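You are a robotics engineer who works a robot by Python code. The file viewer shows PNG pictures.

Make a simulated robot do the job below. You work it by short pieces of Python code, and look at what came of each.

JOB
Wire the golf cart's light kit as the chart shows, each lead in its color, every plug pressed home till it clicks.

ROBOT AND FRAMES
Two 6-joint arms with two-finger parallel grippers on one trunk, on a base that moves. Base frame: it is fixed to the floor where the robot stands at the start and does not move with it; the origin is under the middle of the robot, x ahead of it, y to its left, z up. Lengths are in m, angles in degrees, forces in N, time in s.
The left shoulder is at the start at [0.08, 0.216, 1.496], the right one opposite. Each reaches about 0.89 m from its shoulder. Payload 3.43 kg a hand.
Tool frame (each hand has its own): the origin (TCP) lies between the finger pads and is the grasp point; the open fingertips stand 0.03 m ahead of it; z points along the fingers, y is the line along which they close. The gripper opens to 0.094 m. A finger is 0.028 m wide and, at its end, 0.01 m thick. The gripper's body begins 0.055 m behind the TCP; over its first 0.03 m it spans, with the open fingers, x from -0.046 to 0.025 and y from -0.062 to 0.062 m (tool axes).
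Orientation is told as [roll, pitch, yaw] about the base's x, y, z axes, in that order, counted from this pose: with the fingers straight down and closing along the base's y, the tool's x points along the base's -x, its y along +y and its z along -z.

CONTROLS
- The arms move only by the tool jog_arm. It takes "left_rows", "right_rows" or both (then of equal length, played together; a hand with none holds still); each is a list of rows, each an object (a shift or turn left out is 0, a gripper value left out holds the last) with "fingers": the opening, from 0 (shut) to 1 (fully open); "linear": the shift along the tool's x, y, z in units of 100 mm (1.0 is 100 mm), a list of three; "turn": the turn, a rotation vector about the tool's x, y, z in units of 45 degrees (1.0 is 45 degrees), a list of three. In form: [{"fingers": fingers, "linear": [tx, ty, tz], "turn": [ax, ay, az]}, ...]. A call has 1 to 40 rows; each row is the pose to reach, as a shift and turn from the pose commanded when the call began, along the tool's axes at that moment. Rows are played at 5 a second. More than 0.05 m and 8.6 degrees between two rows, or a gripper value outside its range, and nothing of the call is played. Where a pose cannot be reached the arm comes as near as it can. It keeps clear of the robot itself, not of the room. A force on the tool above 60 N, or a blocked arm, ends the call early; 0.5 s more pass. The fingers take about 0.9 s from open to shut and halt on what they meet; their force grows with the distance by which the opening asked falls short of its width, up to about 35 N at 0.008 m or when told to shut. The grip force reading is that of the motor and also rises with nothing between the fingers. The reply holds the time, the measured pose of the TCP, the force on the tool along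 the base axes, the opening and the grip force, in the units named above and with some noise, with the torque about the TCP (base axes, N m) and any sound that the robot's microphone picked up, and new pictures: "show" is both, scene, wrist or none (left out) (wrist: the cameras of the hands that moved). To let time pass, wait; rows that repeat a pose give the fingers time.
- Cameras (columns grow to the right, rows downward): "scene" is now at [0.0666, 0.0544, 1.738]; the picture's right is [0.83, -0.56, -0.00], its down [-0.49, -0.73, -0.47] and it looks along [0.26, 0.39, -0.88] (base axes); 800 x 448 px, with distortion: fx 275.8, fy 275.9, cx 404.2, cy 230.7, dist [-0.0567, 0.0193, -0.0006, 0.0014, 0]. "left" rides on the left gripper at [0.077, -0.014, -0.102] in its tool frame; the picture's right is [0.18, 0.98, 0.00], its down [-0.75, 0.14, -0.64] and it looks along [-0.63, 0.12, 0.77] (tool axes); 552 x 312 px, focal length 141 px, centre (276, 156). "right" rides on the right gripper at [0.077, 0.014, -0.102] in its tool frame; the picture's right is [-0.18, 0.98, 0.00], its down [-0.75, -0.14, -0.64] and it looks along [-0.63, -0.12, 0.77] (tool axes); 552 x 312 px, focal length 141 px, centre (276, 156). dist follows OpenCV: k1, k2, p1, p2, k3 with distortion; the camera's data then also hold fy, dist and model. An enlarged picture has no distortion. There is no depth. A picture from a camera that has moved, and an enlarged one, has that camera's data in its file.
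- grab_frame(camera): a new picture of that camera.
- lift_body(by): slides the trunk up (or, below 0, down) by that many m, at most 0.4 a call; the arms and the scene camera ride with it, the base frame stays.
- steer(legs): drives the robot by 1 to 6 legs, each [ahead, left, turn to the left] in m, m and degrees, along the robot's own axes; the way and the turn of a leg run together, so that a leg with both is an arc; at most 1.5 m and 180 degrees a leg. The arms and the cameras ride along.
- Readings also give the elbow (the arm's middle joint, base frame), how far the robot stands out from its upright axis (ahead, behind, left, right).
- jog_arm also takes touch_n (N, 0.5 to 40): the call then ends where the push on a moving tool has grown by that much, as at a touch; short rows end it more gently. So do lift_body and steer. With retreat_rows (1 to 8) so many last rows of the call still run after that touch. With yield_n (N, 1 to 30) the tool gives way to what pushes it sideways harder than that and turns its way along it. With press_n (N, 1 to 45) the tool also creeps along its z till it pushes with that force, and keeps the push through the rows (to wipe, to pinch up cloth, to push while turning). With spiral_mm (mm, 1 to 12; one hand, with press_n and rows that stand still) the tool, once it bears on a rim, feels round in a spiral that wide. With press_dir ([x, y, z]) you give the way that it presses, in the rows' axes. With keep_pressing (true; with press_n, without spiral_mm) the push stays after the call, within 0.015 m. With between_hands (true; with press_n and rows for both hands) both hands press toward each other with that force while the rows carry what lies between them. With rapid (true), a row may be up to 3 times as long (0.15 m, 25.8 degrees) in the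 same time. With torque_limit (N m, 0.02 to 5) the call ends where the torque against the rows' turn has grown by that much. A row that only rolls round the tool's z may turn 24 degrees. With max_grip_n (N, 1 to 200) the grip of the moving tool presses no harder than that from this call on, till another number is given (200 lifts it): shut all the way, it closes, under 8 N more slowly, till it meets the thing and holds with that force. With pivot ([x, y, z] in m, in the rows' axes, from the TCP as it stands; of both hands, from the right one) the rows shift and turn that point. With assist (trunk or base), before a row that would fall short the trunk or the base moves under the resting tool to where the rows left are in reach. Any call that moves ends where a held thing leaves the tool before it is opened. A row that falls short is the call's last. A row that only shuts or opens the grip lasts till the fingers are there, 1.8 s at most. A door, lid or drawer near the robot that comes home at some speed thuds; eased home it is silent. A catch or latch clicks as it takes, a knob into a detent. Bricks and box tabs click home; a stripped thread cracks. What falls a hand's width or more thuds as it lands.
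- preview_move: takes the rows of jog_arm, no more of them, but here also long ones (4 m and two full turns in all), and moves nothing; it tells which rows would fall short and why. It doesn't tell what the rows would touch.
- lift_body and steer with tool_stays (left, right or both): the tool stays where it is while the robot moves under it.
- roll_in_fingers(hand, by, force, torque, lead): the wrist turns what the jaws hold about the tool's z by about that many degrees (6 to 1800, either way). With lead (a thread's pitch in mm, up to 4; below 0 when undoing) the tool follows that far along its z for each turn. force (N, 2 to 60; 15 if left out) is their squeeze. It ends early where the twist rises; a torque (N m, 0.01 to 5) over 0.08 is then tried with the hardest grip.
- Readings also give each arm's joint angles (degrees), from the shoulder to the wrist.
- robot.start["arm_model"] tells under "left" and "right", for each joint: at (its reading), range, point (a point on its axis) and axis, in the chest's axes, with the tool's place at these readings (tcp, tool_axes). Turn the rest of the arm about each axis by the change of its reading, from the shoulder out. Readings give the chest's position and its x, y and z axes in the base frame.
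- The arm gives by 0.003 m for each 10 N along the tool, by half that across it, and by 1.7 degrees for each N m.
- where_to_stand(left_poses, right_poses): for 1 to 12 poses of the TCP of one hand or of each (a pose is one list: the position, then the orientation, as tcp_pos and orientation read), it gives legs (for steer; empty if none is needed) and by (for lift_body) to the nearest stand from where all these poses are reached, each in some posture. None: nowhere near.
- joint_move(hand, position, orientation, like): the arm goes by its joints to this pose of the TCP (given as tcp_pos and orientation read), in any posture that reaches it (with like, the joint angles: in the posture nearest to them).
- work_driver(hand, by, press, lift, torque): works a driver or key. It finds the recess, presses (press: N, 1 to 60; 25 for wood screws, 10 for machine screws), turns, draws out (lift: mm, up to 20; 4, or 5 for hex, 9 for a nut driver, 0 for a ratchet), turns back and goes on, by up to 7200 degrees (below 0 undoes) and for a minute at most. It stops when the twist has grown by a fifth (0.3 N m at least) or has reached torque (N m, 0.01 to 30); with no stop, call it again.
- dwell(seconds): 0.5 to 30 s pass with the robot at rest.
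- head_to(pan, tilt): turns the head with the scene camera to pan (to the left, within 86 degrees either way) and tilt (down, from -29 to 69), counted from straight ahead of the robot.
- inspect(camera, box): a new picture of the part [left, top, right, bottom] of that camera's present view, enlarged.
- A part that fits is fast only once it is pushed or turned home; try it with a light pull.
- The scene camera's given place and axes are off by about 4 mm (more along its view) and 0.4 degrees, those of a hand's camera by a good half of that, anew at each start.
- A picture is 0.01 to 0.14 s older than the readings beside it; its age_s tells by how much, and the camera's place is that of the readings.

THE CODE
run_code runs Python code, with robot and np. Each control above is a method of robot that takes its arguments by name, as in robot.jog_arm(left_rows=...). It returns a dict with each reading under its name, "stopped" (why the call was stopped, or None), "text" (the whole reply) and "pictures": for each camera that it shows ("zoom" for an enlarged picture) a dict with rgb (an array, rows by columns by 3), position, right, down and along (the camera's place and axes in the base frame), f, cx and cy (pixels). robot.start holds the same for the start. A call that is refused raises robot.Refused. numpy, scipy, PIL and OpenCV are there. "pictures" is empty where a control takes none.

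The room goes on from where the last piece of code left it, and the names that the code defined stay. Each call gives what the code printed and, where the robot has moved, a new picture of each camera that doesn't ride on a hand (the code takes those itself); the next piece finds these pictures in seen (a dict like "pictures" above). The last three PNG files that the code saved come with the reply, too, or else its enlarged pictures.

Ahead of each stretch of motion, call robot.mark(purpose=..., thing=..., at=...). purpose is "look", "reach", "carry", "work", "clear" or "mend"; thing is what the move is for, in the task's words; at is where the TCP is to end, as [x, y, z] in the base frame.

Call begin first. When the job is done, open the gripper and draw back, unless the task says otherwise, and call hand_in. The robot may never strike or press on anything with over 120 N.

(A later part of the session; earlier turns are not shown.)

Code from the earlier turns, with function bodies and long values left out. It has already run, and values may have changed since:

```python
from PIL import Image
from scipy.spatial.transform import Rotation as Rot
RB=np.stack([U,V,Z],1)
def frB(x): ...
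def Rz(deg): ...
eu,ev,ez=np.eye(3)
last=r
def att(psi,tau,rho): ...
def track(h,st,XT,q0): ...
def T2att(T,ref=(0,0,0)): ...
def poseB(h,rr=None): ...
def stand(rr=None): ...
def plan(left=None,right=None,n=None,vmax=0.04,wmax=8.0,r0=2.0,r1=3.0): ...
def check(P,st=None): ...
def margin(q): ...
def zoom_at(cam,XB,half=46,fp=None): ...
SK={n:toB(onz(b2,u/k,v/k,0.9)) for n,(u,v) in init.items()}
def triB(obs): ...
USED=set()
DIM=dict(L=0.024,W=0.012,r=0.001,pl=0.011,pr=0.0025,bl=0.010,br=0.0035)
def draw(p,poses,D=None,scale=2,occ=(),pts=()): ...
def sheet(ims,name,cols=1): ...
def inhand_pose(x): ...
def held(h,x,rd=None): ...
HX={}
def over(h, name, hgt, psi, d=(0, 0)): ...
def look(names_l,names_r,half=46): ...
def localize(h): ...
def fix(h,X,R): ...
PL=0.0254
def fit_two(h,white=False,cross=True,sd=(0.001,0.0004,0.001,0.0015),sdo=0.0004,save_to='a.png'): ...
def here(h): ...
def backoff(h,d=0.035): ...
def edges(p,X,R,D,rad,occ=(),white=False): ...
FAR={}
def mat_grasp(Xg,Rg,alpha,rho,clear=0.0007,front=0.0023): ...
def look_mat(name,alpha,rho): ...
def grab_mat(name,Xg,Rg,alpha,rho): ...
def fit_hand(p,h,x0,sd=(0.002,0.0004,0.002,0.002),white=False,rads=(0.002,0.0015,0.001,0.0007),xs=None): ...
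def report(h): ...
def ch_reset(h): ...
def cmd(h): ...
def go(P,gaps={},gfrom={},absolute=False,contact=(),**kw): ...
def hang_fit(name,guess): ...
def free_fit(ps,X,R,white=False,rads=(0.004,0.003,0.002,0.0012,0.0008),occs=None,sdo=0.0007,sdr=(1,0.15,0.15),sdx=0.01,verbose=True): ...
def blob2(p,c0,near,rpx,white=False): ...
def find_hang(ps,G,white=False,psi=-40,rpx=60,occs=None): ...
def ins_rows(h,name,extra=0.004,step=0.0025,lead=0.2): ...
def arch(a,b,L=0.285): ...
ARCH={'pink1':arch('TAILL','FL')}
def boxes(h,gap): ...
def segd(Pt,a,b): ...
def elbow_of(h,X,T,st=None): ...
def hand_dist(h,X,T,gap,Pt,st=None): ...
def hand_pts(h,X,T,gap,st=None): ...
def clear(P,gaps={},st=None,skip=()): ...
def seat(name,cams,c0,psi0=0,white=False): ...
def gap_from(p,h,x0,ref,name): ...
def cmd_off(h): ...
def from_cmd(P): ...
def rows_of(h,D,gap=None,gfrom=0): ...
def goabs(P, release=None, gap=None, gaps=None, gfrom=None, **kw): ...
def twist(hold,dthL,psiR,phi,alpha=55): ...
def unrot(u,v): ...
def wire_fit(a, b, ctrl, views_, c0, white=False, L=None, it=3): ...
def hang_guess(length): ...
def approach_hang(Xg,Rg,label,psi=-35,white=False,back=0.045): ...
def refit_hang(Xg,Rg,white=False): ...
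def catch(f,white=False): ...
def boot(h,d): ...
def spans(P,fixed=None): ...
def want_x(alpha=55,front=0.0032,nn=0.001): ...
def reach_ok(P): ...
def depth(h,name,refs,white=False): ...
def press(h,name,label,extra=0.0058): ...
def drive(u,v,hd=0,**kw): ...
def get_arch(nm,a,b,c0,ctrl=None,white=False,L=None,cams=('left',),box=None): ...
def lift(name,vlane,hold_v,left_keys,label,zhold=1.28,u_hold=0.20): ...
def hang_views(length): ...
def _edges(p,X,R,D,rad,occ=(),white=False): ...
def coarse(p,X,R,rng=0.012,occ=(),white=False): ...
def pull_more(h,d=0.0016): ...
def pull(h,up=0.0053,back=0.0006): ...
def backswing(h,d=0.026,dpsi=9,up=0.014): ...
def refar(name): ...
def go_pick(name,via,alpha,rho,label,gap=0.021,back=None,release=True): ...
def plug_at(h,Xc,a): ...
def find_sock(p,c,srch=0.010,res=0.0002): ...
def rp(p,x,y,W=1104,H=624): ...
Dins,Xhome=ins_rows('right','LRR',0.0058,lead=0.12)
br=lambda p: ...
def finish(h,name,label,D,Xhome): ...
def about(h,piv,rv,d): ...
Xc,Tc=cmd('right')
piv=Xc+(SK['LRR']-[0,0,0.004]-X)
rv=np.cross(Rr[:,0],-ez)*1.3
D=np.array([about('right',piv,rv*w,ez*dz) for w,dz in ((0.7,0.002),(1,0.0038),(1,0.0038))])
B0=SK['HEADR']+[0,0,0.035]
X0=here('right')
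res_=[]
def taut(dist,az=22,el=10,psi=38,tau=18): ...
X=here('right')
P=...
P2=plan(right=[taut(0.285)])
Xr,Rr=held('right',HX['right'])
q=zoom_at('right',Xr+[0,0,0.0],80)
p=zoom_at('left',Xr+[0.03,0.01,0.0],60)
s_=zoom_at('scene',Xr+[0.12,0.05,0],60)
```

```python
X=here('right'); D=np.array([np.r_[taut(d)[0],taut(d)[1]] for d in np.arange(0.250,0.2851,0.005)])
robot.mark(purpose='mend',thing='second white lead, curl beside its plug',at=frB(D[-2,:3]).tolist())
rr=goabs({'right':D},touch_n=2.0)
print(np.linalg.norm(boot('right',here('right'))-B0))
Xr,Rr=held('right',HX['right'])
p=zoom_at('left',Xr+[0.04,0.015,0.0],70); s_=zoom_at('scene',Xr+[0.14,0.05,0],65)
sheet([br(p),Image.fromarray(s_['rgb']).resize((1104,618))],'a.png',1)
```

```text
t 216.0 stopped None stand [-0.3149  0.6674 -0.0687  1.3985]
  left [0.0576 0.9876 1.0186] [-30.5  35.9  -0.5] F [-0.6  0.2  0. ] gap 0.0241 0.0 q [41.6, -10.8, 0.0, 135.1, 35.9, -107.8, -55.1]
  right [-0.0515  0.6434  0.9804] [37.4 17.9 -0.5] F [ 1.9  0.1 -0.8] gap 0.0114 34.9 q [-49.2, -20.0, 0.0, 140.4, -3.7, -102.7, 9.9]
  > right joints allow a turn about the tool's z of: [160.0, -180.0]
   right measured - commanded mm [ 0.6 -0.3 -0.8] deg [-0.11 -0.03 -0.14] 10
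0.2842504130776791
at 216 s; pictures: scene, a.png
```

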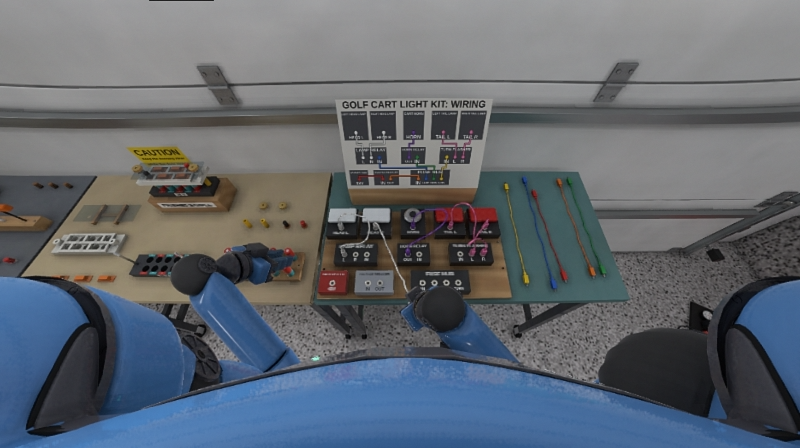

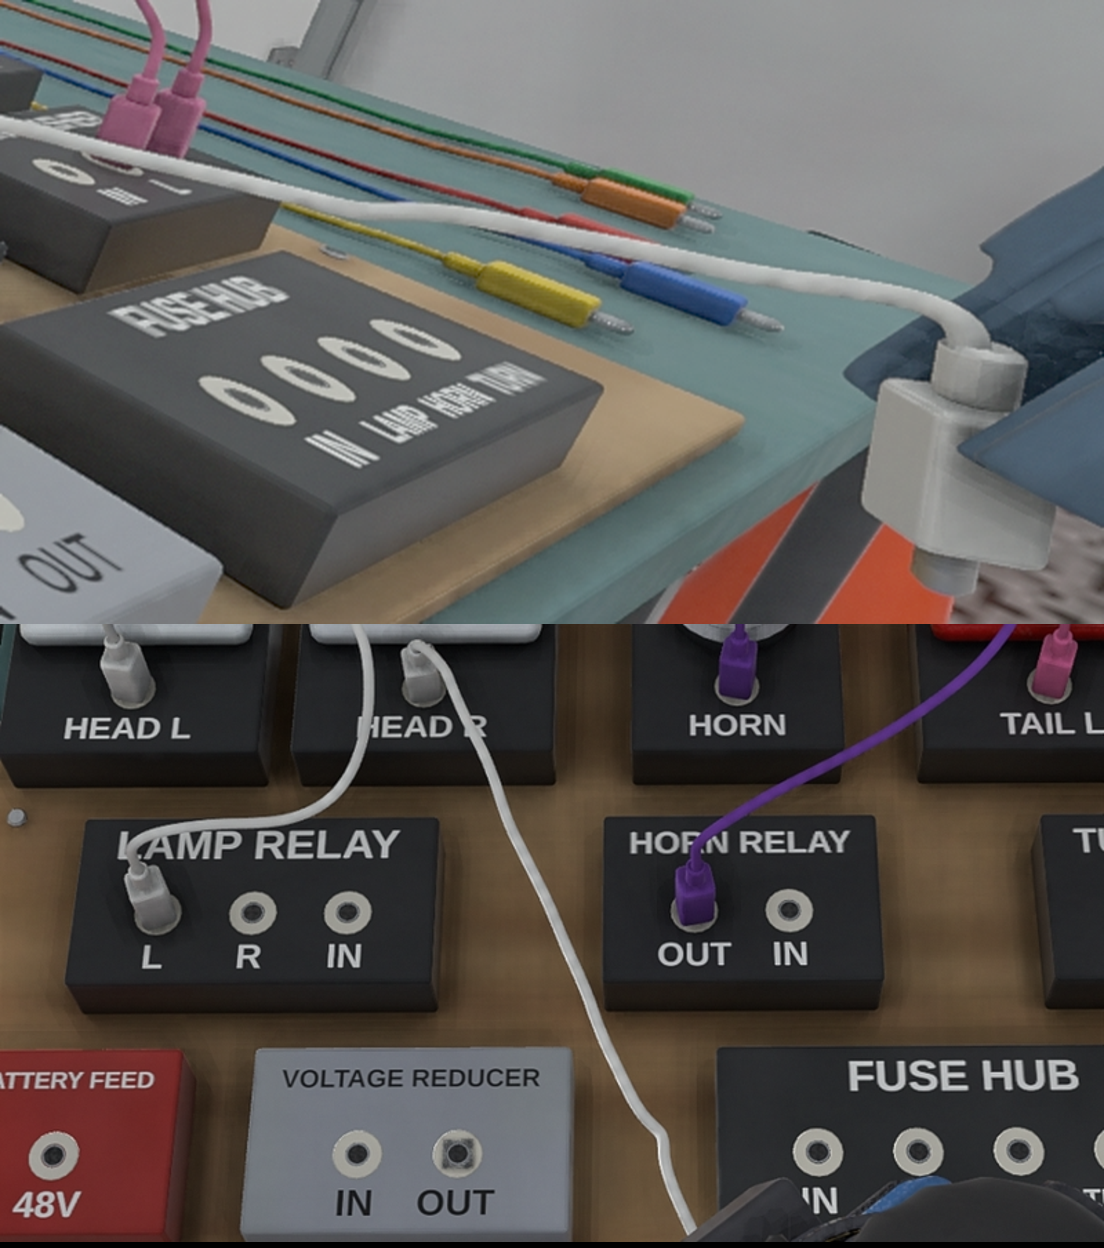

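```python
S='LRR'
Rk=[(taut(0.235)[0]+[0,0.025,0.002],(39,25,0)),over('right',S,0.028,38,(-0.05,-0.012)),over('right',S,0.012,36)]
P=plan(right=Rk,vmax=0.032,wmax=7,r1=4); check(P); clear(P); spans(P,('left','HEADR')); print(np.round(P['right'],3)); assert reach_ok(P)
robot.mark(purpose='carry',thing='second white lead to LAMP RELAY R',at=frB(P['right'][-1,:3]).tolist())
goabs(P)
Xr,Rr=held('right',HX['right'])
q=zoom_at('right',Xr+[0,0,-0.005],80); p=zoom_at('left',Xr+[0.025,-0.02,0.005],70)
sheet([br(q),br(p)],'a.png',1)
```

```text
right 11 rows; margin 7.5 max step 5.2 end [-48.   7.   0. 104.  -6. -80.  11.]
   right to whiteA 8 mm tips row 10 | end 8 tips
   hands apart 106 mm fingers row 9
   boot to boot mm [274, 253, 226, 205, 188, 175, 160, 140, 125, 115, 111]
[[-0.044  0.65   0.979 37.767 19.287 -0.351]
 [-0.026  0.666  0.977 38.545 22.154 -0.133]
 [-0.006  0.688  0.975 39.    25.078  0.   ]
 [ 0.01   0.713  0.973 38.938 27.311  0.   ]
 [ 0.024  0.74   0.971 38.78  29.284  0.   ]
 [ 0.038  0.766  0.969 38.525 30.927  0.   ]
 [ 0.057  0.789  0.966 38.13  31.949  0.   ]
 [ 0.081  0.799  0.96  37.453 32.009  0.   ]
 [ 0.098  0.804  0.954 36.686 32.009  0.   ]
 [ 0.109  0.805  0.95  36.186 32.009  0.   ]
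 [ 0.113  0.805  0.948 36.    32.009  0.   ]]
every row is in reach
t 218.7 stopped None stand [-0.3153  0.6664 -0.0687  1.3999]
  left [0.0574 0.9876 1.0186] [-30.5  35.9  -0.5] F [-0.1 -0.1  0.4] gap 0.0241 0.0 q [41.6, -10.9, 0.0, 135.1, 35.9, -107.7, -55.1]
  right [0.1133 0.804  0.949 ] [36.2 32.   0.3] F [-0.1  0.4 -0.7] gap 0.0114 34.7 q [-47.8, 6.7, 0.0, 104.1, -6.2, -79.3, 11.3]
  > right joints allow a turn about the tool's z of: [160.0, -180.0]
   right measured - commanded mm [-0.1 -1.   0.4] deg [ 0.09  0.05 -0.04] 11
at 219 s; pictures: scene, a.png
```

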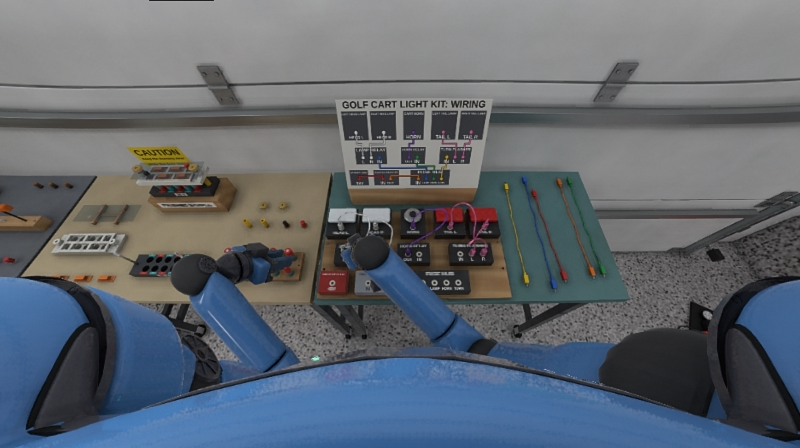

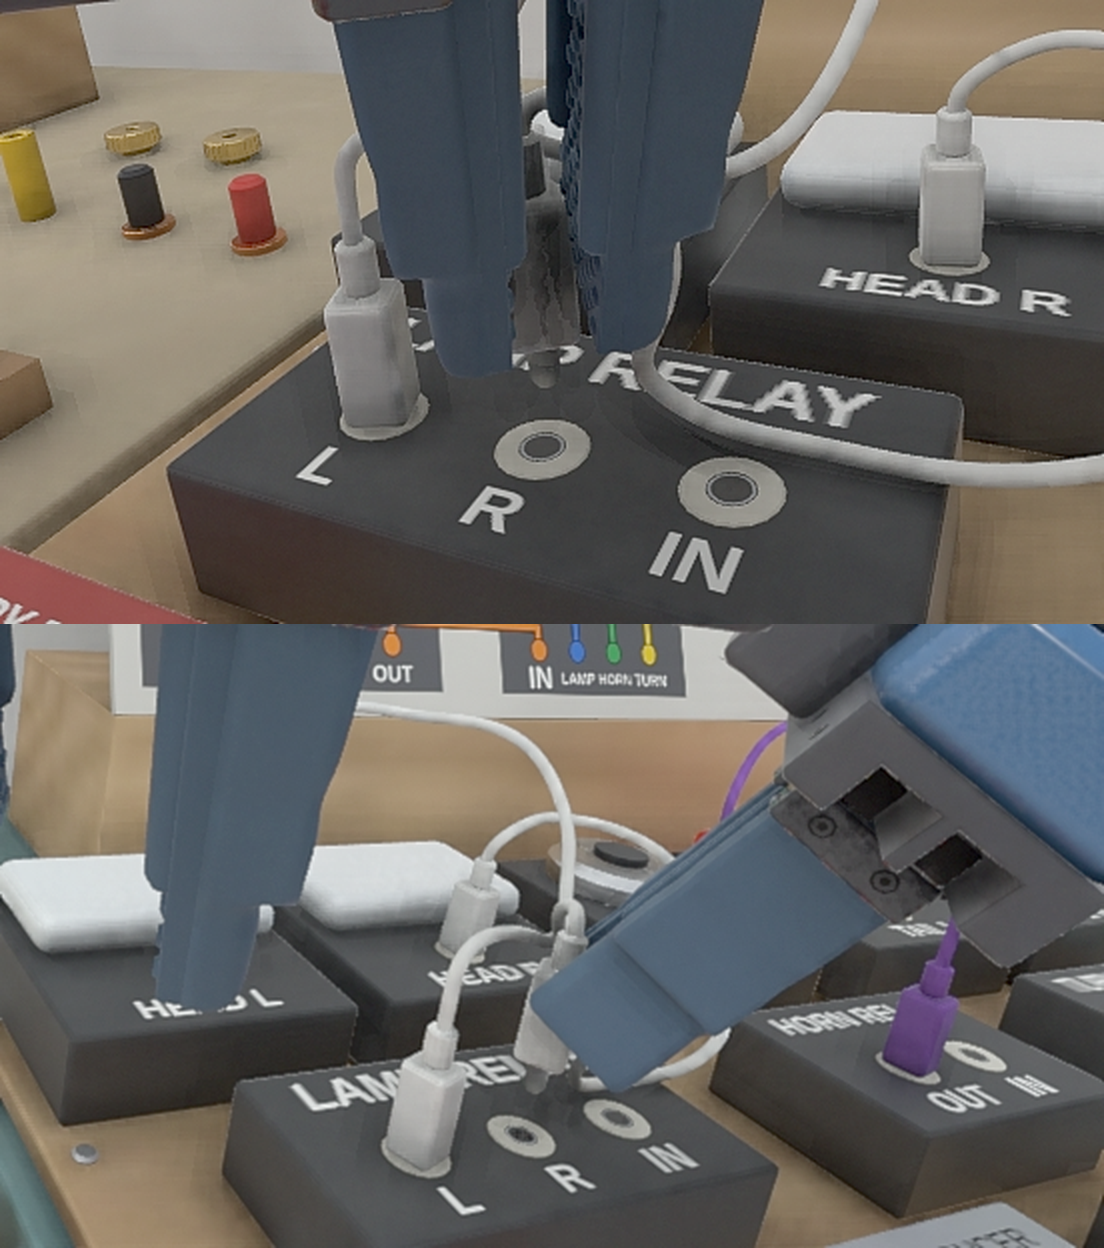

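```python
look(['LRR+LRIN'],['LRR','LRIN']); localize('left'); localize('right')
Xb,e=triB([rp(q,645,368),rp(p,575,447)]); print(Xb,e,Xb-SK['LRR'])
HX['right'],_=fit_two('right',white=True,sd=(0.0008,0.0003,0.0008,0.001),save_to='a.png'); report('right'); ins_rows('right','LRR');
```

```text
left 293 [('LRIN', [-1.1, 0.8], 0.94), ('LRR', [-1.1, 0.7], 0.96)]
right 294 [('LRIN', [-0.7, 0.8], 0.94), ('LRR', [-0.7, 1.0], 0.93)]
right 295 [('LRIN', [-0.7, 0.8], 0.94), ('LRR', [-0.7, 1.0], 0.93)]
left located: shift mm [0.42 0.03 0.47] turn 0.02 n 2 rms 0.08
right located: shift mm [ 0.68 -0.85 -0.03] turn 0.01 n 4 rms 0.14
[0.1351 0.8007 0.904 ] [0.0014 0.0014] [ 0.0035 -0.0177  0.0153]
right in hand [-5.99 -0.23 33.84 58.34  0.17 -0.32] n 44 56 rms 0.69
right plug front clear of fingertips mm 5.48 tip edge middle at n 7.12
tip over socket mm [ 1.15 -1.72 12.23] axis [ 0.004  0.006 -1.   ]
at 219 s; pictures: a.png
```

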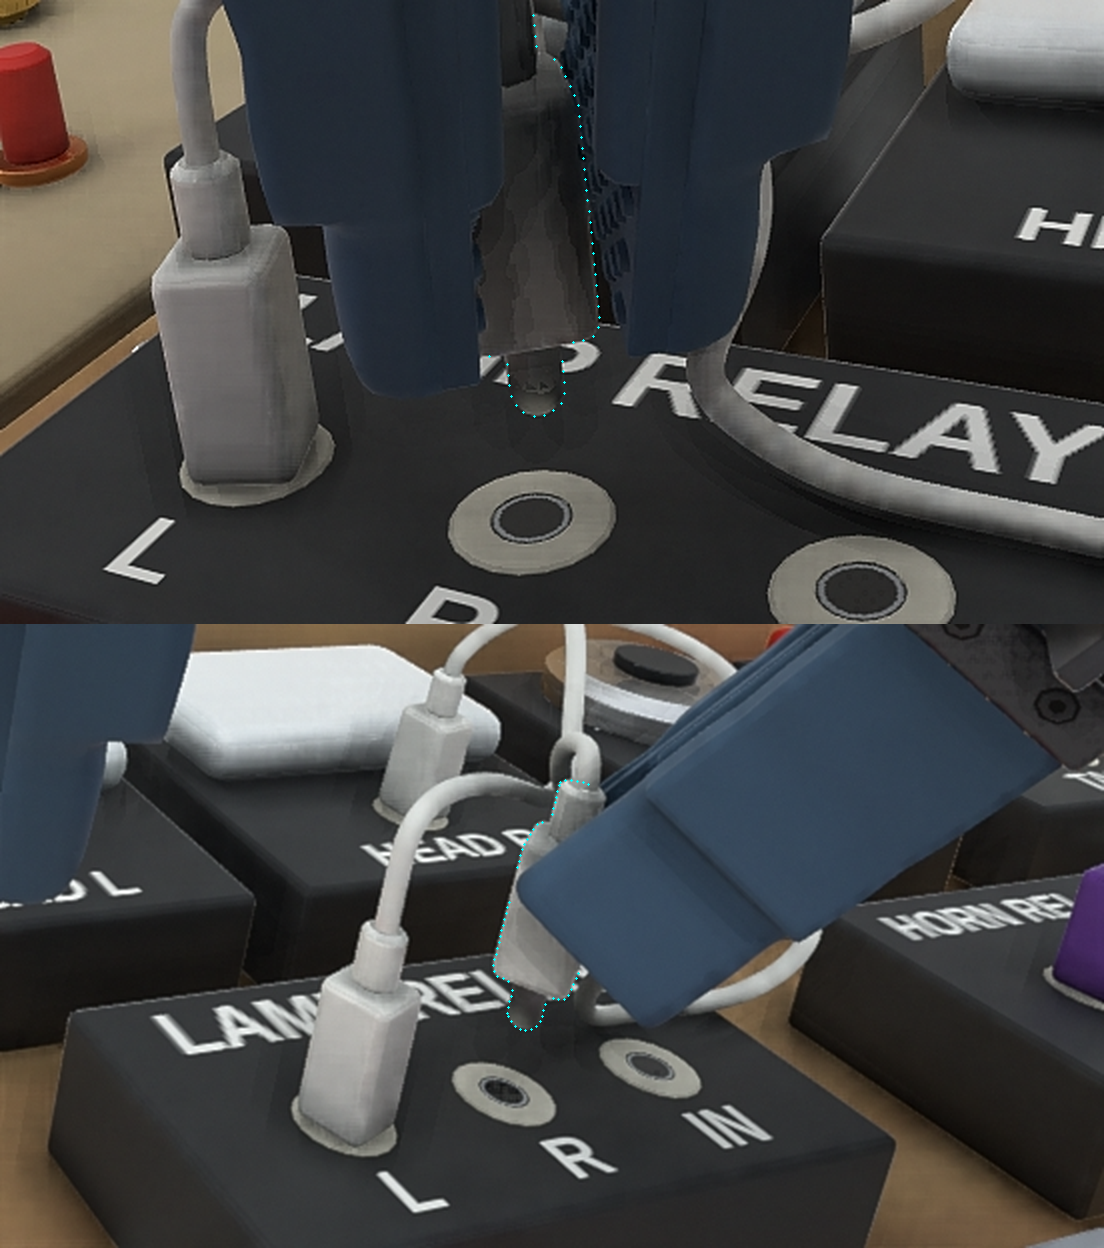

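```python
def press(h,name,label,extra=0.0058,lead=0.03,pre=0.08):
    D,Xhome=ins_rows(h,name,extra,lead=lead); piv0=SK[name]-[0,0,0.004]-fix(h,Xhome,np.eye(3))[0]
    for d in D:
        s=(Xhome[2]+0.001-d[2])*1000
        if s>0:
            dR=Rot.from_rotvec(Rz(d[3])@np.array([0,1.,0])*np.radians(pre*s)).as_matrix(); T=att(*d[3:]); d[:3]+=piv0-dR@piv0; d[3:]=T2att(dR@T,d[3:])
    print('last row',np.round(D[-1],4),'first home',np.round(Xhome,4))
    robot.mark(purpose='work',thing=label,at=frB(Xhome).tolist())
    rr=go({h:np.r_[D,D[-1:]]},touch_n=25); e=poseB(h)[0]-Xhome; print('from home mm',np.round(e*1000,2))
    ok='snap' in rr['text'] and not rr['stopped']
    if ok:
        USED.add(name); fz=(np.array(rr[h+'_force'])@RB)[2]
        robot.mark(purpose='work',thing='light pull on the '+label,at=frB(Xhome).tolist())
        up=float(np.clip((fz+3.5)/1850,0.0065,0.0105))+(0.002 if h=='left' else 0.001); Xc,Tc=cmd(h); piv=Xc+piv0
        rv=-Rz(D[-1][3])@np.array([0,1.,0])*np.radians(pre*(extra*1000+1)+0.2)
        rr=goabs({h:np.array([about(h,piv,rv*w,ez*up*w) for w in (0.55,1,1,1)])}); print('after pull, from home mm',np.round((poseB(h)[0]-Xhome)*1000,2))
    return ok
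T_=att(30,35,0); print(T2att(Rot.from_rotvec(Rz(30)@np.array([0,1.,0])*np.radians(1)).as_matrix()@T_,(30,35,0)))
```

```text
[30. 34.  0.]
at 219 s; pictures: none, as the robot has not moved
```

```python
ok=press('right','LRR','white plug into LAMP RELAY R',extra=0.0065); print(ok)
depth('right','LRR',['LRIN'],white=True)
Xr,Rr=held('right',HX['right'])
q=zoom_at('right',Xr+[0,0,-0.008],46); p=zoom_at('left',Xr+[0,0,-0.005],46)
sheet([br(q),br(p)],'a.png',1)
```

```text
tip over socket mm [ 1.15 -1.72 12.23] axis [ 0.004  0.006 -1.   ]
last row [ 0.1128  0.8064  0.9208 35.9553 31.0549  0.0132] first home [0.1123 0.806  0.927 ]
t 221.2 stopped None stand [-0.3164  0.6637 -0.0742  1.4017]
  left [0.0557 0.9873 1.0206] [-30.5  36.   -0.5] F [ 0.1 -1.2  0.7] gap 0.0241 0.0 q [41.6, -10.9, 0.0, 135.0, 35.9, -107.7, -55.2]
  right [0.1129 0.8059 0.9265] [35.2 31.7 -0.7] F [-1.3 -5.5 12.5] gap 0.0114 35.0 q [-48.4, 6.6, 0.0, 100.2, -7.1, -76.0, 12.2]
  > right joints allow a turn about the tool's z of: [160.0, -180.0]
  > heard: snap
   right measured - commanded mm [ 0.  -1.5  6.1] deg [ 0.15 -0.7  -0.16] 12
from home mm [ 0.63 -0.15 -0.57]
t 222.0 stopped None stand [-0.3143  0.6651 -0.0687  1.3995]
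  left [0.0576 0.9874 1.0204] [-30.5  35.9  -0.6] F [ 0.4  0.2 -1.2] gap 0.0241 0.0 q [41.6, -10.8, 0.0, 135.1, 35.9, -107.8, -55.1]
  right [0.1131 0.8057 0.9275] [35.7 31.3 -0.2] F [ 0.8 -2.2 -8.1] gap 0.0114 35.2 q [-48.4, 6.5, 0.0, 100.8, -6.9, -76.5, 12.3]
  > right joints allow a turn about the tool's z of: [160.0, -180.0]
   right measured - commanded mm [ 0.7 -1.4 -2.2] deg [-0.28  0.4  -0.15] 13
after pull, from home mm [ 0.84 -0.36  0.46]
True
right in hand [-6.15 -0.18 33.76 58.08  0.    0.  ] n 35 0 rms 1.0
LRR front face over socket mm [0.05 0.34 0.52]
at 222 s; pictures: scene, a.png
```

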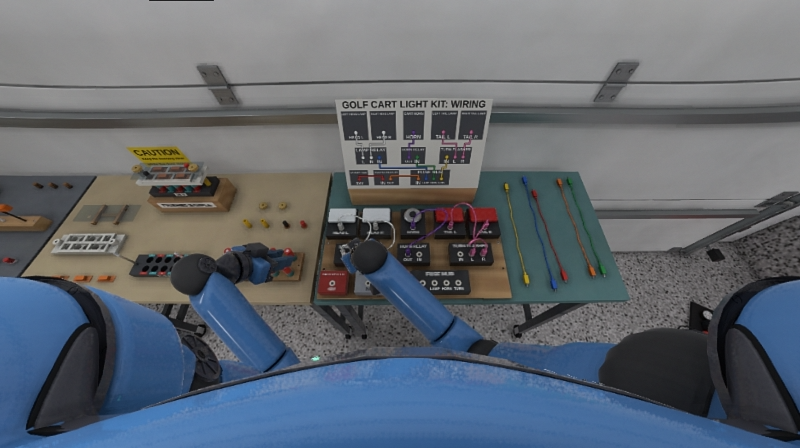

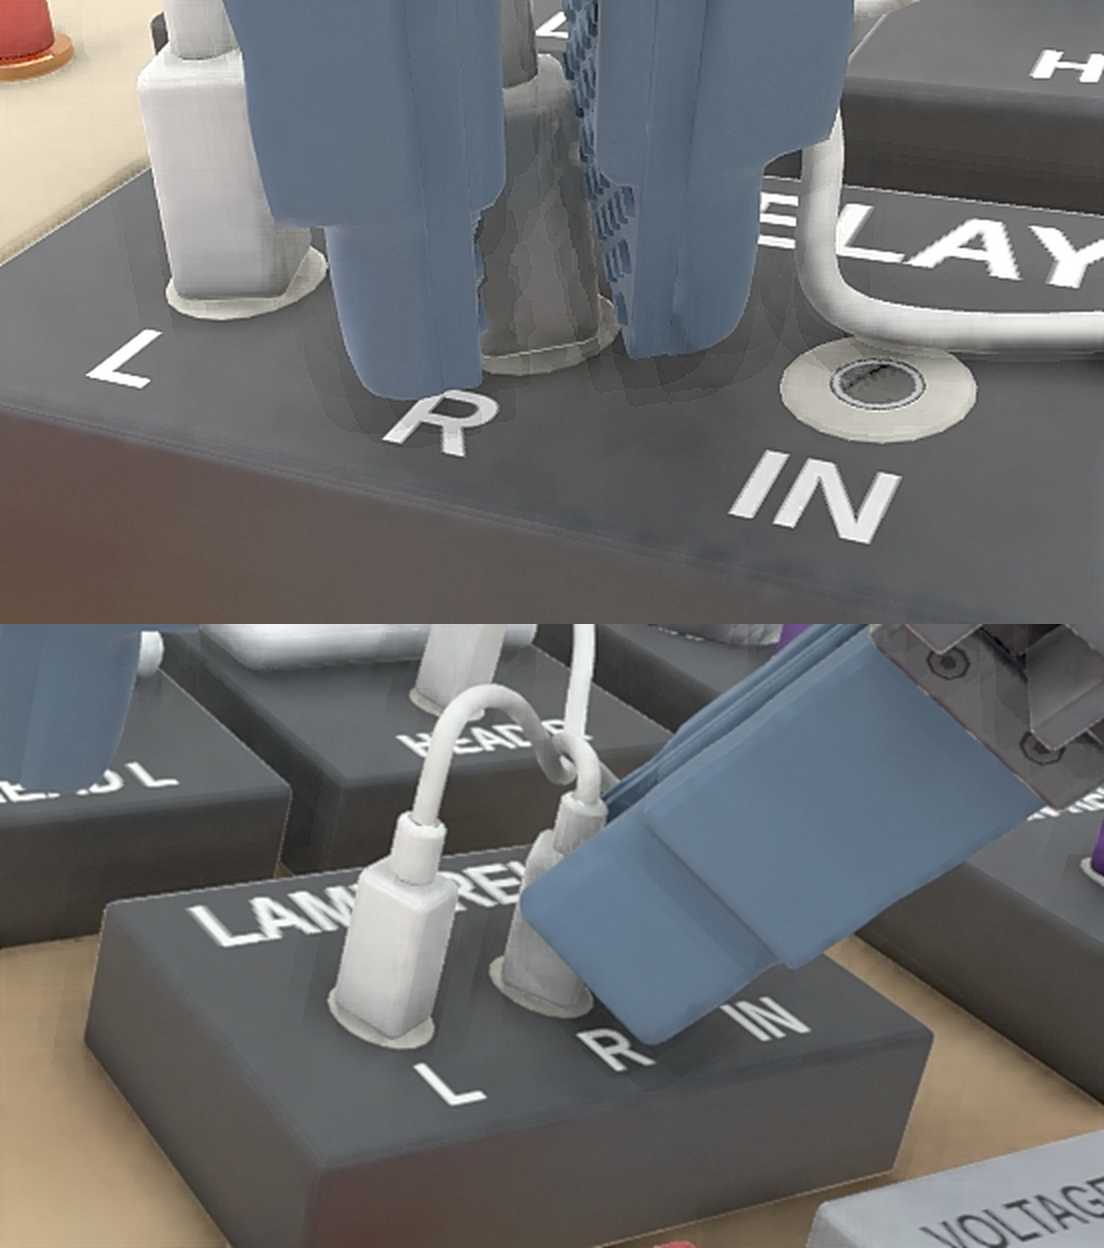

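```python
X=here('right')
P=plan(right=[backoff('right',0.045),((0.055,0.735,1.0),(28,38,3))],vmax=0.036,r0=3)
check(P); clear(P,{'right':0.021}); print(np.round(P['right'],3)); assert reach_ok(P)
robot.mark(purpose='clear',thing='white plug in LAMP RELAY R',at=frB(P['right'][-1,:3]).tolist())
goabs(P,release='right',gap=0.021)
p=zoom_at('left',np.array([0.17,0.78,0.91]),70); q=zoom_at('right',np.array([0.16,0.78,0.90]),100)
sheet([br(q),br(p)],'a.png',1)
```

```text
right 6 rows; margin 20.4 max step 7.3 end [-52.  -7.   0. 127. -14. -84.  24.]
   right to whiteA 18 mm tips row 0 | end 104 tips
   hands apart 107 mm tips row 0
[[ 0.11   0.804  0.936 35.687 31.349 -0.18 ]
 [ 0.101  0.798  0.955 35.687 31.349 -0.18 ]
 [ 0.085  0.782  0.978 35.013 31.932  0.098]
 [ 0.068  0.758  0.993 31.701 34.797  1.469]
 [ 0.059  0.741  0.999 29.04  37.1    2.57 ]
 [ 0.055  0.735  1.    28.    38.     3.   ]]
every row is in reach
t 224.3 stopped None stand [-0.3159  0.6673 -0.0687  1.4002]
  left [0.0566 0.9883 1.0197] [-30.5  35.9  -0.5] F [-0.9  0.3 -0.8] gap 0.0241 0.0 q [41.6, -10.8, 0.0, 135.1, 35.9, -107.7, -55.1]
  right [0.0555 0.7349 0.9996] [28.2 38.2  3.1] F [ 0.6  0.2 -0.5] gap 0.0212 0.2 q [-51.4, -7.2, 0.0, 126.9, -14.2, -83.9, 23.3]
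  > right joints allow a turn about the tool's z of: [140.0, -190.0]
   right measured - commanded mm [ 0.4 -0.1 -0.3] deg [ 0.14 -0.13  0.05] 14
at 224 s; pictures: scene, a.png
```

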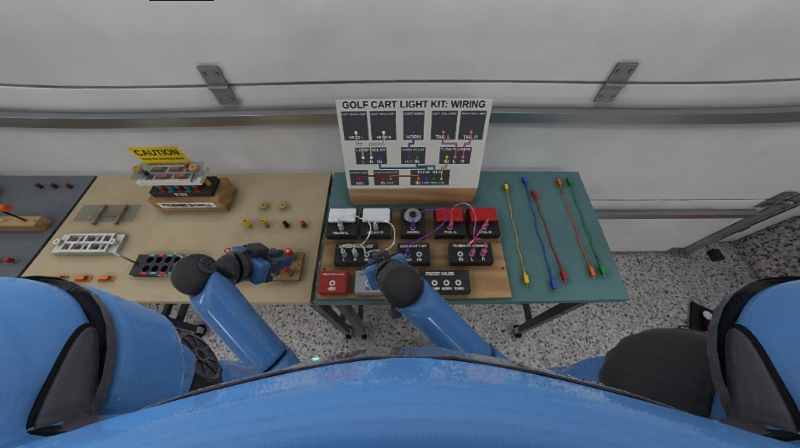

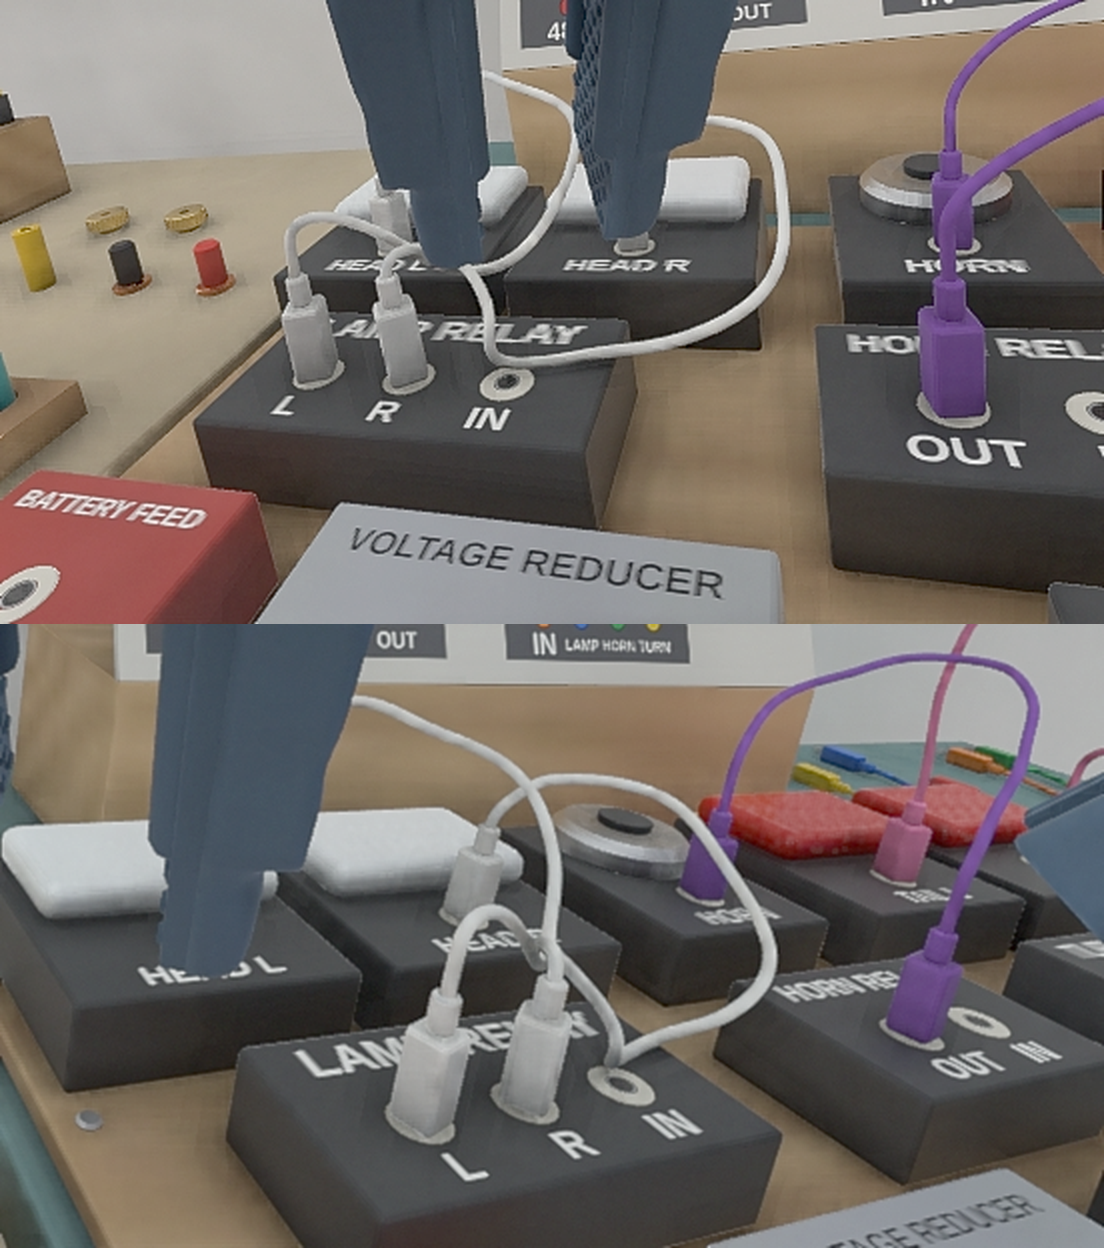

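```python
def trace(pa,A,pb,B):
    B=np.array(B,float); s=np.r_[0,np.cumsum(np.linalg.norm(np.diff(B,axis=0),axis=1))]; t=np.arange(0,s[-1],2.0); Bd=np.c_[np.interp(t,s,B[:,0]),np.interp(t,s,B[:,1])]; out=[]
    A=np.array(A,float); sa=np.r_[0,np.cumsum(np.linalg.norm(np.diff(A,axis=0),axis=1))]
    for a,f_ in zip(A,sa/sa[-1]):
        c=[triB([rp(pa,*a),rp(pb,*b)]) for b in Bd]; j=int(np.argmin([np.max(e)*1000+6*abs(tt/s[-1]-f_) for (X,e),tt in zip(c,t)])); out.append(c[j][0]); print(a,Bd[j].round(),np.round(c[j][0],4),np.round(np.max(c[j][1])*1000,1))
    return np.array(out)
look(['LRIN','VIN+VOUT'],['LRIN','VIN+VOUT'])
W=trace(q,[(478,278),(487,310),(495,355),(550,360),(600,350),(700,335),(760,305),(783,240),(775,155),(720,120)],p,[(570,345),(605,390),(615,435),(640,423),(680,415),(740,388),(770,335),(750,275),(700,190),(650,162),(600,153)])
print(np.round((W-SK['LRIN'])*1000))
```

```text
left 305 [('LRIN', [-0.9, -0.0], 0.87)]
left 306 [('VOUT', [-0.5, 0.0], 0.94), ('VIN', [-0.5, 0.0], 0.94)]
right 307 []
right 308 [('VOUT', [0.4, 0.6], 0.94), ('VIN', [0.3, 0.5], 0.93)]
[478. 278.] [571. 347.] [0.1463 0.7951 0.9159] 0.1
[487. 310.] [598. 381.] [0.1391 0.7904 0.9089] 0.0
[495. 355.] [614. 430.] [0.133  0.7874 0.8973] 0.0
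[550. 360.] [632. 427.] [0.1393 0.7722 0.892 ] 0.0
[600. 350.] [699. 407.] [0.1345 0.7541 0.8993] 0.0
[700. 335.] [746. 377.] [0.1423 0.7254 0.9006] 0.1
[760. 305.] [766. 342.] [0.1506 0.7082 0.9059] 0.1
[783. 240.] [751. 278.] [0.1656 0.7008 0.9195] 0.1
[775. 155.] [703. 195.] [0.1886 0.7019 0.9386] 0.1
[720. 120.] [624. 157.] [0.2072 0.7204 0.9457] 0.0
[[ 15.  11.  27.]
 [  7.   6.  20.]
 [  1.   3.   9.]
 [  8. -12.   3.]
 [  3. -30.  11.]
 [ 11. -59.  12.]
 [ 19. -76.  17.]
 [ 34. -84.  31.]
 [ 57. -83.  50.]
 [ 75. -64.  57.]]
at 224 s; pictures: 931_zoom.png, 933_zoom.png, 934_zoom.png
```

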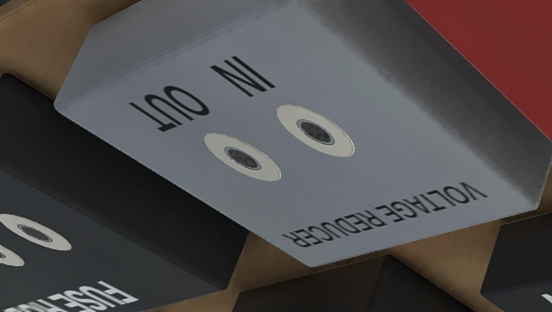

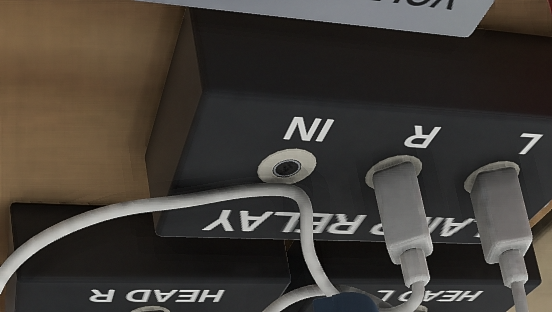

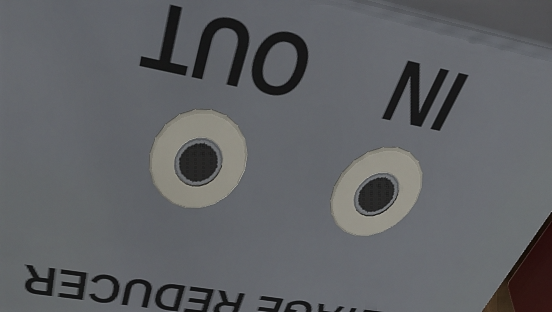

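```python
ARCH['whiteB']=np.r_[[SK['LRR']+[0,0,z] for z in (0.005,0.015,0.025,0.035,0.042)],[[0.14,0.812,0.93],[0.146,0.803,0.924]],W,[[0.218,0.74,0.945],[0.224,0.757,0.936]],[SK['HEADR']+[0,0,z] for z in (0.035,0.025,0.015,0.005)]]
name='green'; AL=55; RHO=180
Xp,ap=mat_grasp(*FAR[name],AL,RHO); print(Xp,ap)
for v0 in (0.47,0.485,0.50):
    st=np.array([-0.315,v0,0,1.40])
    q0=last['right_joint angles']
    Q=track('right',st,[(Xp+[0,0,0.022],att(*ap)),(Xp,att(*ap))],[-25,40,0,50,-10,-50,170]); print(v0,np.round(Q),[round(margin(q),1) for q in Q])
    for psi in (25,35):
        X,a=over('right','HHORN',0.0,psi); Q=track('right',st,[(X,att(*a))],q0); print('   HHORN',psi,np.round(Q))
    for psi in (-15,0):
        X,a=over('left','HRIN',0.0,psi); Q=track('left',st,[(X,att(*a))],[0,0,0,110,0,-80,0]); print('   HRIN',psi,np.round(Q))
```

```text
[0.4193 0.0566 0.8794] [ -0.3306  55.     180.    ]
0.47 [[ 22.  31.   0.  49.  35. -32. 137.]
 [ 22.  33.   0.  42.  41. -28. 130.]] [np.float64(35.2), np.float64(27.7)]
   HHORN 25 [[-57.  -9.   0. 119. -16. -83.  30.]]
   HHORN 35 [[-52. -11.   0. 121.  -9. -80.  17.]]
   HRIN -15 [[ -6. -18.   0. 125.   6. -72.  -9.]]
   HRIN 0 [[-14. -18.   0. 125.  -9. -73.  14.]]
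0.485 [[ 24.  32.   0.  47.  37. -32. 133.]
 [ 24.  35.   0.  38.  44. -28. 125.]] [np.float64(32.9), np.float64(24.4)]
   HHORN 25 [[-55. -11.   0. 121. -15. -82.  28.]]
   HHORN 35 [[-50. -13.   0. 122.  -8. -79.  15.]]
   HRIN -15 [[ -9. -18.   0. 125.   3. -72.  -6.]]
   HRIN 0 [[-18. -17.   0. 124. -11. -73.  18.]]
0.5 [[ 25.  34.   0.  44.  40. -32. 130.]
 [ 25.  37.   0.  34.  48. -27. 121.]] [np.float64(29.9), np.float64(20.4)]
   HHORN 25 [[-53. -13.   0. 123. -14. -81.  27.]]
   HHORN 35 [[-48. -14.   0. 124.  -7. -79.  13.]]
   HRIN -15 [[-13. -17.   0. 124.   1. -72.  -2.]]
   HRIN 0 [[-21. -16.   0. 124. -12. -74.  21.]]
at 224 s; pictures: none, as the robot has not moved
```

```python
robot.mark(purpose='reach',thing='green lead',at=frB(here('right')[:3]+[0,-0.172,0]).tolist())
drive(-0.315,0.495)
refar(name); print(FAR[name][0])
u_,v_=FAR[name][0][:2]
via=[((0.052,0.45,1.005),(18,41,25)),((0.10,0.29,1.02),(10,45,65)),((u_-0.085,v_+0.028,0.985),(0,55,163))]
Xp,ap=mat_grasp(*FAR[name],AL,RHO); P=plan(right=via+[(Xp+[0,0,0.022],ap)],vmax=0.042,wmax=8.3); check(P); clear(P); print(reach_ok(P))
```

```text
t 226.3 stopped None stand [-0.3144  0.4962  0.2936  1.4003]
  left [0.0566 0.8207 1.0209] [-30.   35.9  -0.4] F [-0.7  0.2 -0.3] gap 0.0241 0.1 q [41.6, -10.8, 0.0, 135.1, 35.9, -107.8, -55.1]
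  right [0.0563 0.5669 1.0003] [28.7 38.2  3.4] F [ 0.8 -0.2  0.7] gap 0.0212 0.0 q [-51.4, -7.2, 0.0, 126.9, -14.1, -84.0, 23.2]
plug [ 0.4412  0.0567 -0.2022] n 83 rms 0.3
[0.4412 0.0567 0.8561]
right 27 rows; margin 4.7 max step 12.3 end [ 25.  33.   0.  45.  39. -32. 131.]
   right to pink2 29 mm tips row 2 | end 291 forearm
   hands apart 177 mm body row 0
every row is in reach
True
at 226 s; pictures: scene, b.png
```

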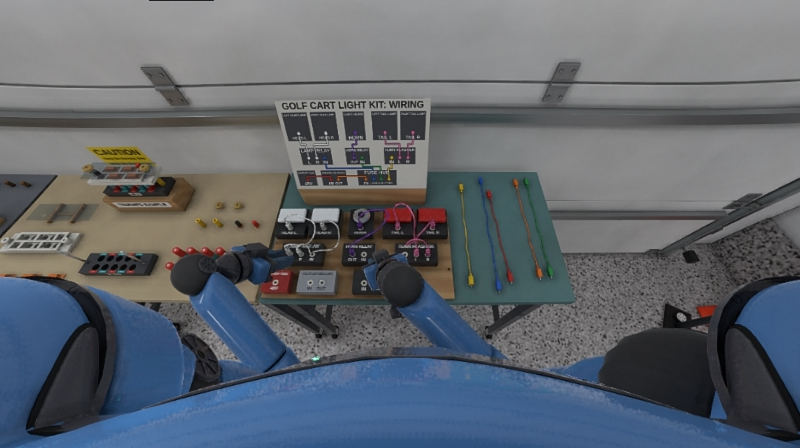

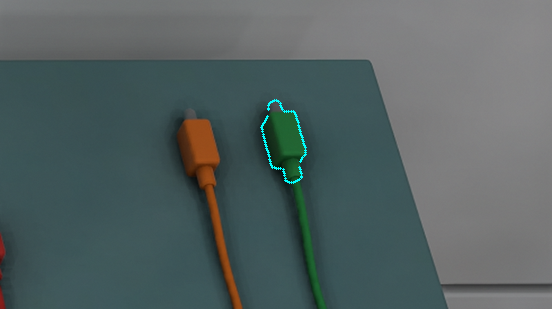

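```python
s_=zoom_at('scene',SK['LRIN']+[0.02,-0.01,0.01],34); draw(s_,[],pts=np.r_[W,[SK['LRIN']]],scale=1104/800).save('c.png')
Xg,Rg=go_pick(name,via,AL,RHO,'green lead, far plug',release=False)
```

```text
[0.419  0.0568 0.8794] [ -0.2022  55.     180.    ]
right 27 rows; margin 4.7 max step 12.3 end [ 25.  33.   0.  45.  39. -32. 131.]
   right to pink2 29 mm tips row 2 | end 291 forearm
   hands apart 177 mm body row 0
every row is in reach
t 232.1 stopped None stand [-0.3132  0.5002  0.3009  1.4003]
  left [0.056  0.8224 1.0196] [-30.1  35.9  -0.5] F [-0.3  0.2  0.1] gap 0.0241 0.1 q [41.6, -10.9, 0.0, 135.1, 35.9, -107.7, -55.1]
  right [0.4204 0.0586 0.9043] [ -0.2  55.  179.7] F [-0.4  0.3  0.4] gap 0.0212 0.0 q [25.1, 33.0, 0.0, 46.4, 38.5, -33.1, 131.3]
  > right joints allow a turn about the tool's z of: [40.0, -300.0]
   right measured - commanded mm [0.3 0.8 0.9] deg [-0.12  0.01  0.07] 2
plug [ 0.4422  0.056  -0.2073] n 66 rms 0.86
at 232 s; pictures: scene, c.png, a.png
```

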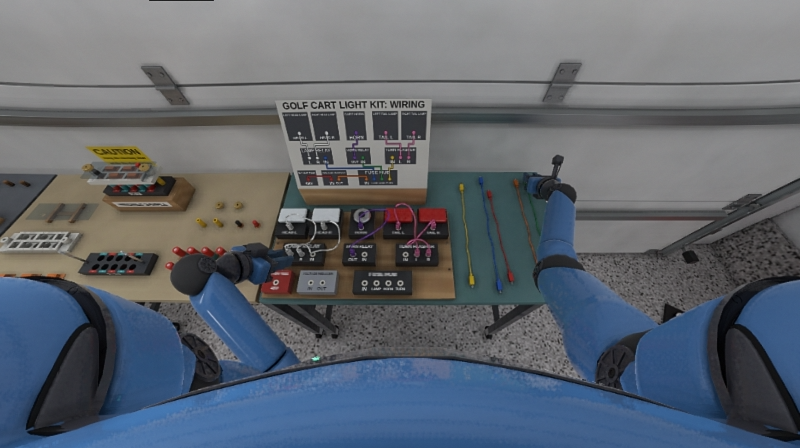

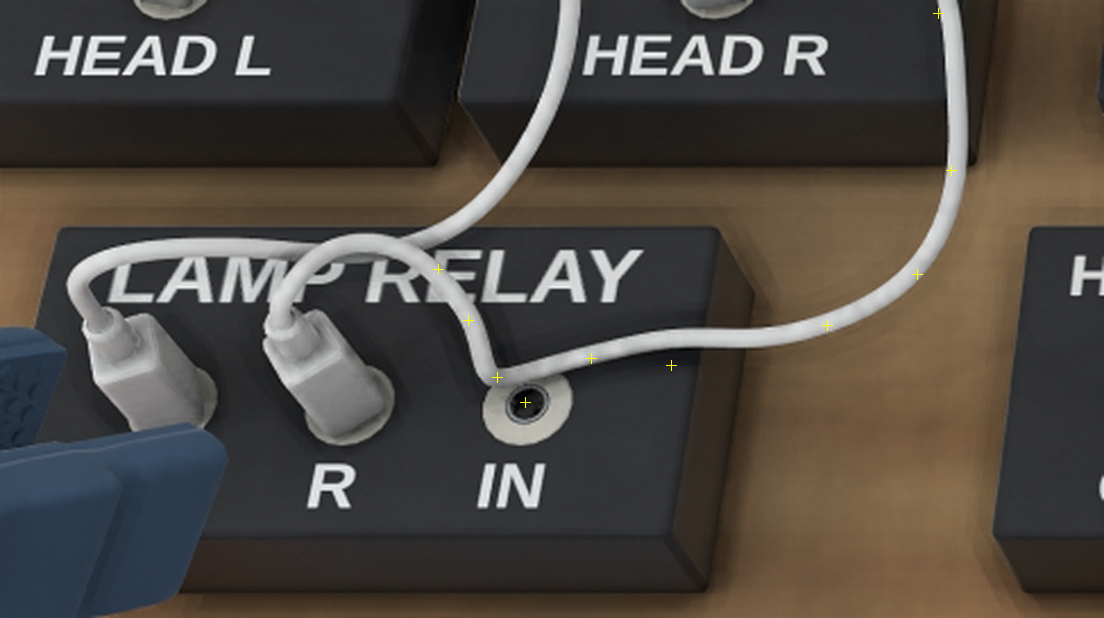

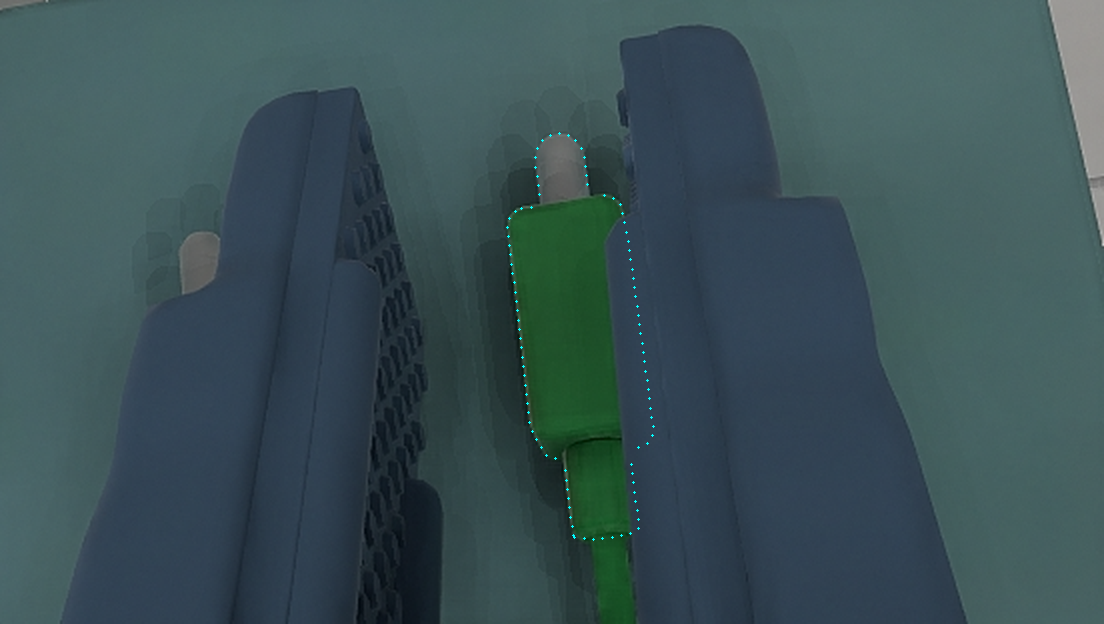

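```python
print(grab_mat(name,Xg,Rg,AL,RHO))
```

```text
t 233.6 stopped None stand [-0.3134  0.5003  0.3009  1.4004]
  left [0.0559 0.8224 1.0197] [-30.1  35.9  -0.5] F [-0.2  0.4  0.2] gap 0.0241 0.1 q [41.6, -10.9, 0.0, 135.1, 35.9, -107.7, -55.1]
  right [0.4195 0.0562 0.8789] [ -0.4  54.9 180.1] F [ 0.3  0.1 -0.3] gap 0.0212 0.0 q [25.4, 36.1, 0.0, 36.0, 47.1, -27.9, 121.6]
  > right joints allow a turn about the tool's z of: [50.0, -290.0]
   right measured - commanded mm [0.1 0.7 0.3] deg [-0.04  0.07 -0.13] 3
off mm [-0.5  0.1 -0.4]
t 234.3 stopped None stand [-0.3135  0.5002  0.3009  1.4003]
  left [0.0558 0.8224 1.0197] [-30.1  35.9  -0.5] F [-0.4 -0.8  0.2] gap 0.0241 0.0 q [41.6, -10.9, 0.0, 135.1, 35.9, -107.7, -55.1]
  right [0.4195 0.0559 0.879 ] [ -0.4  55.  180.1] F [-0.9 -0.2  0.4] gap 0.011 34.4 q [25.4, 36.1, 0.0, 36.1, 47.2, -27.9, 121.6]
  > right joints allow a turn about the tool's z of: [50.0, -290.0]
   right measured - commanded mm [0.1 0.3 0.3] deg [-0.04 -0.   -0.07] 4
in hand [-5.34 -0.04 31.58 55.23] from [-5.65  0.   31.75 54.97] n 56 rms 0.68
right plug front clear of fingertips mm 2.97 tip edge middle at n 5.29
True
at 234 s; pictures: scene, a.png
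```

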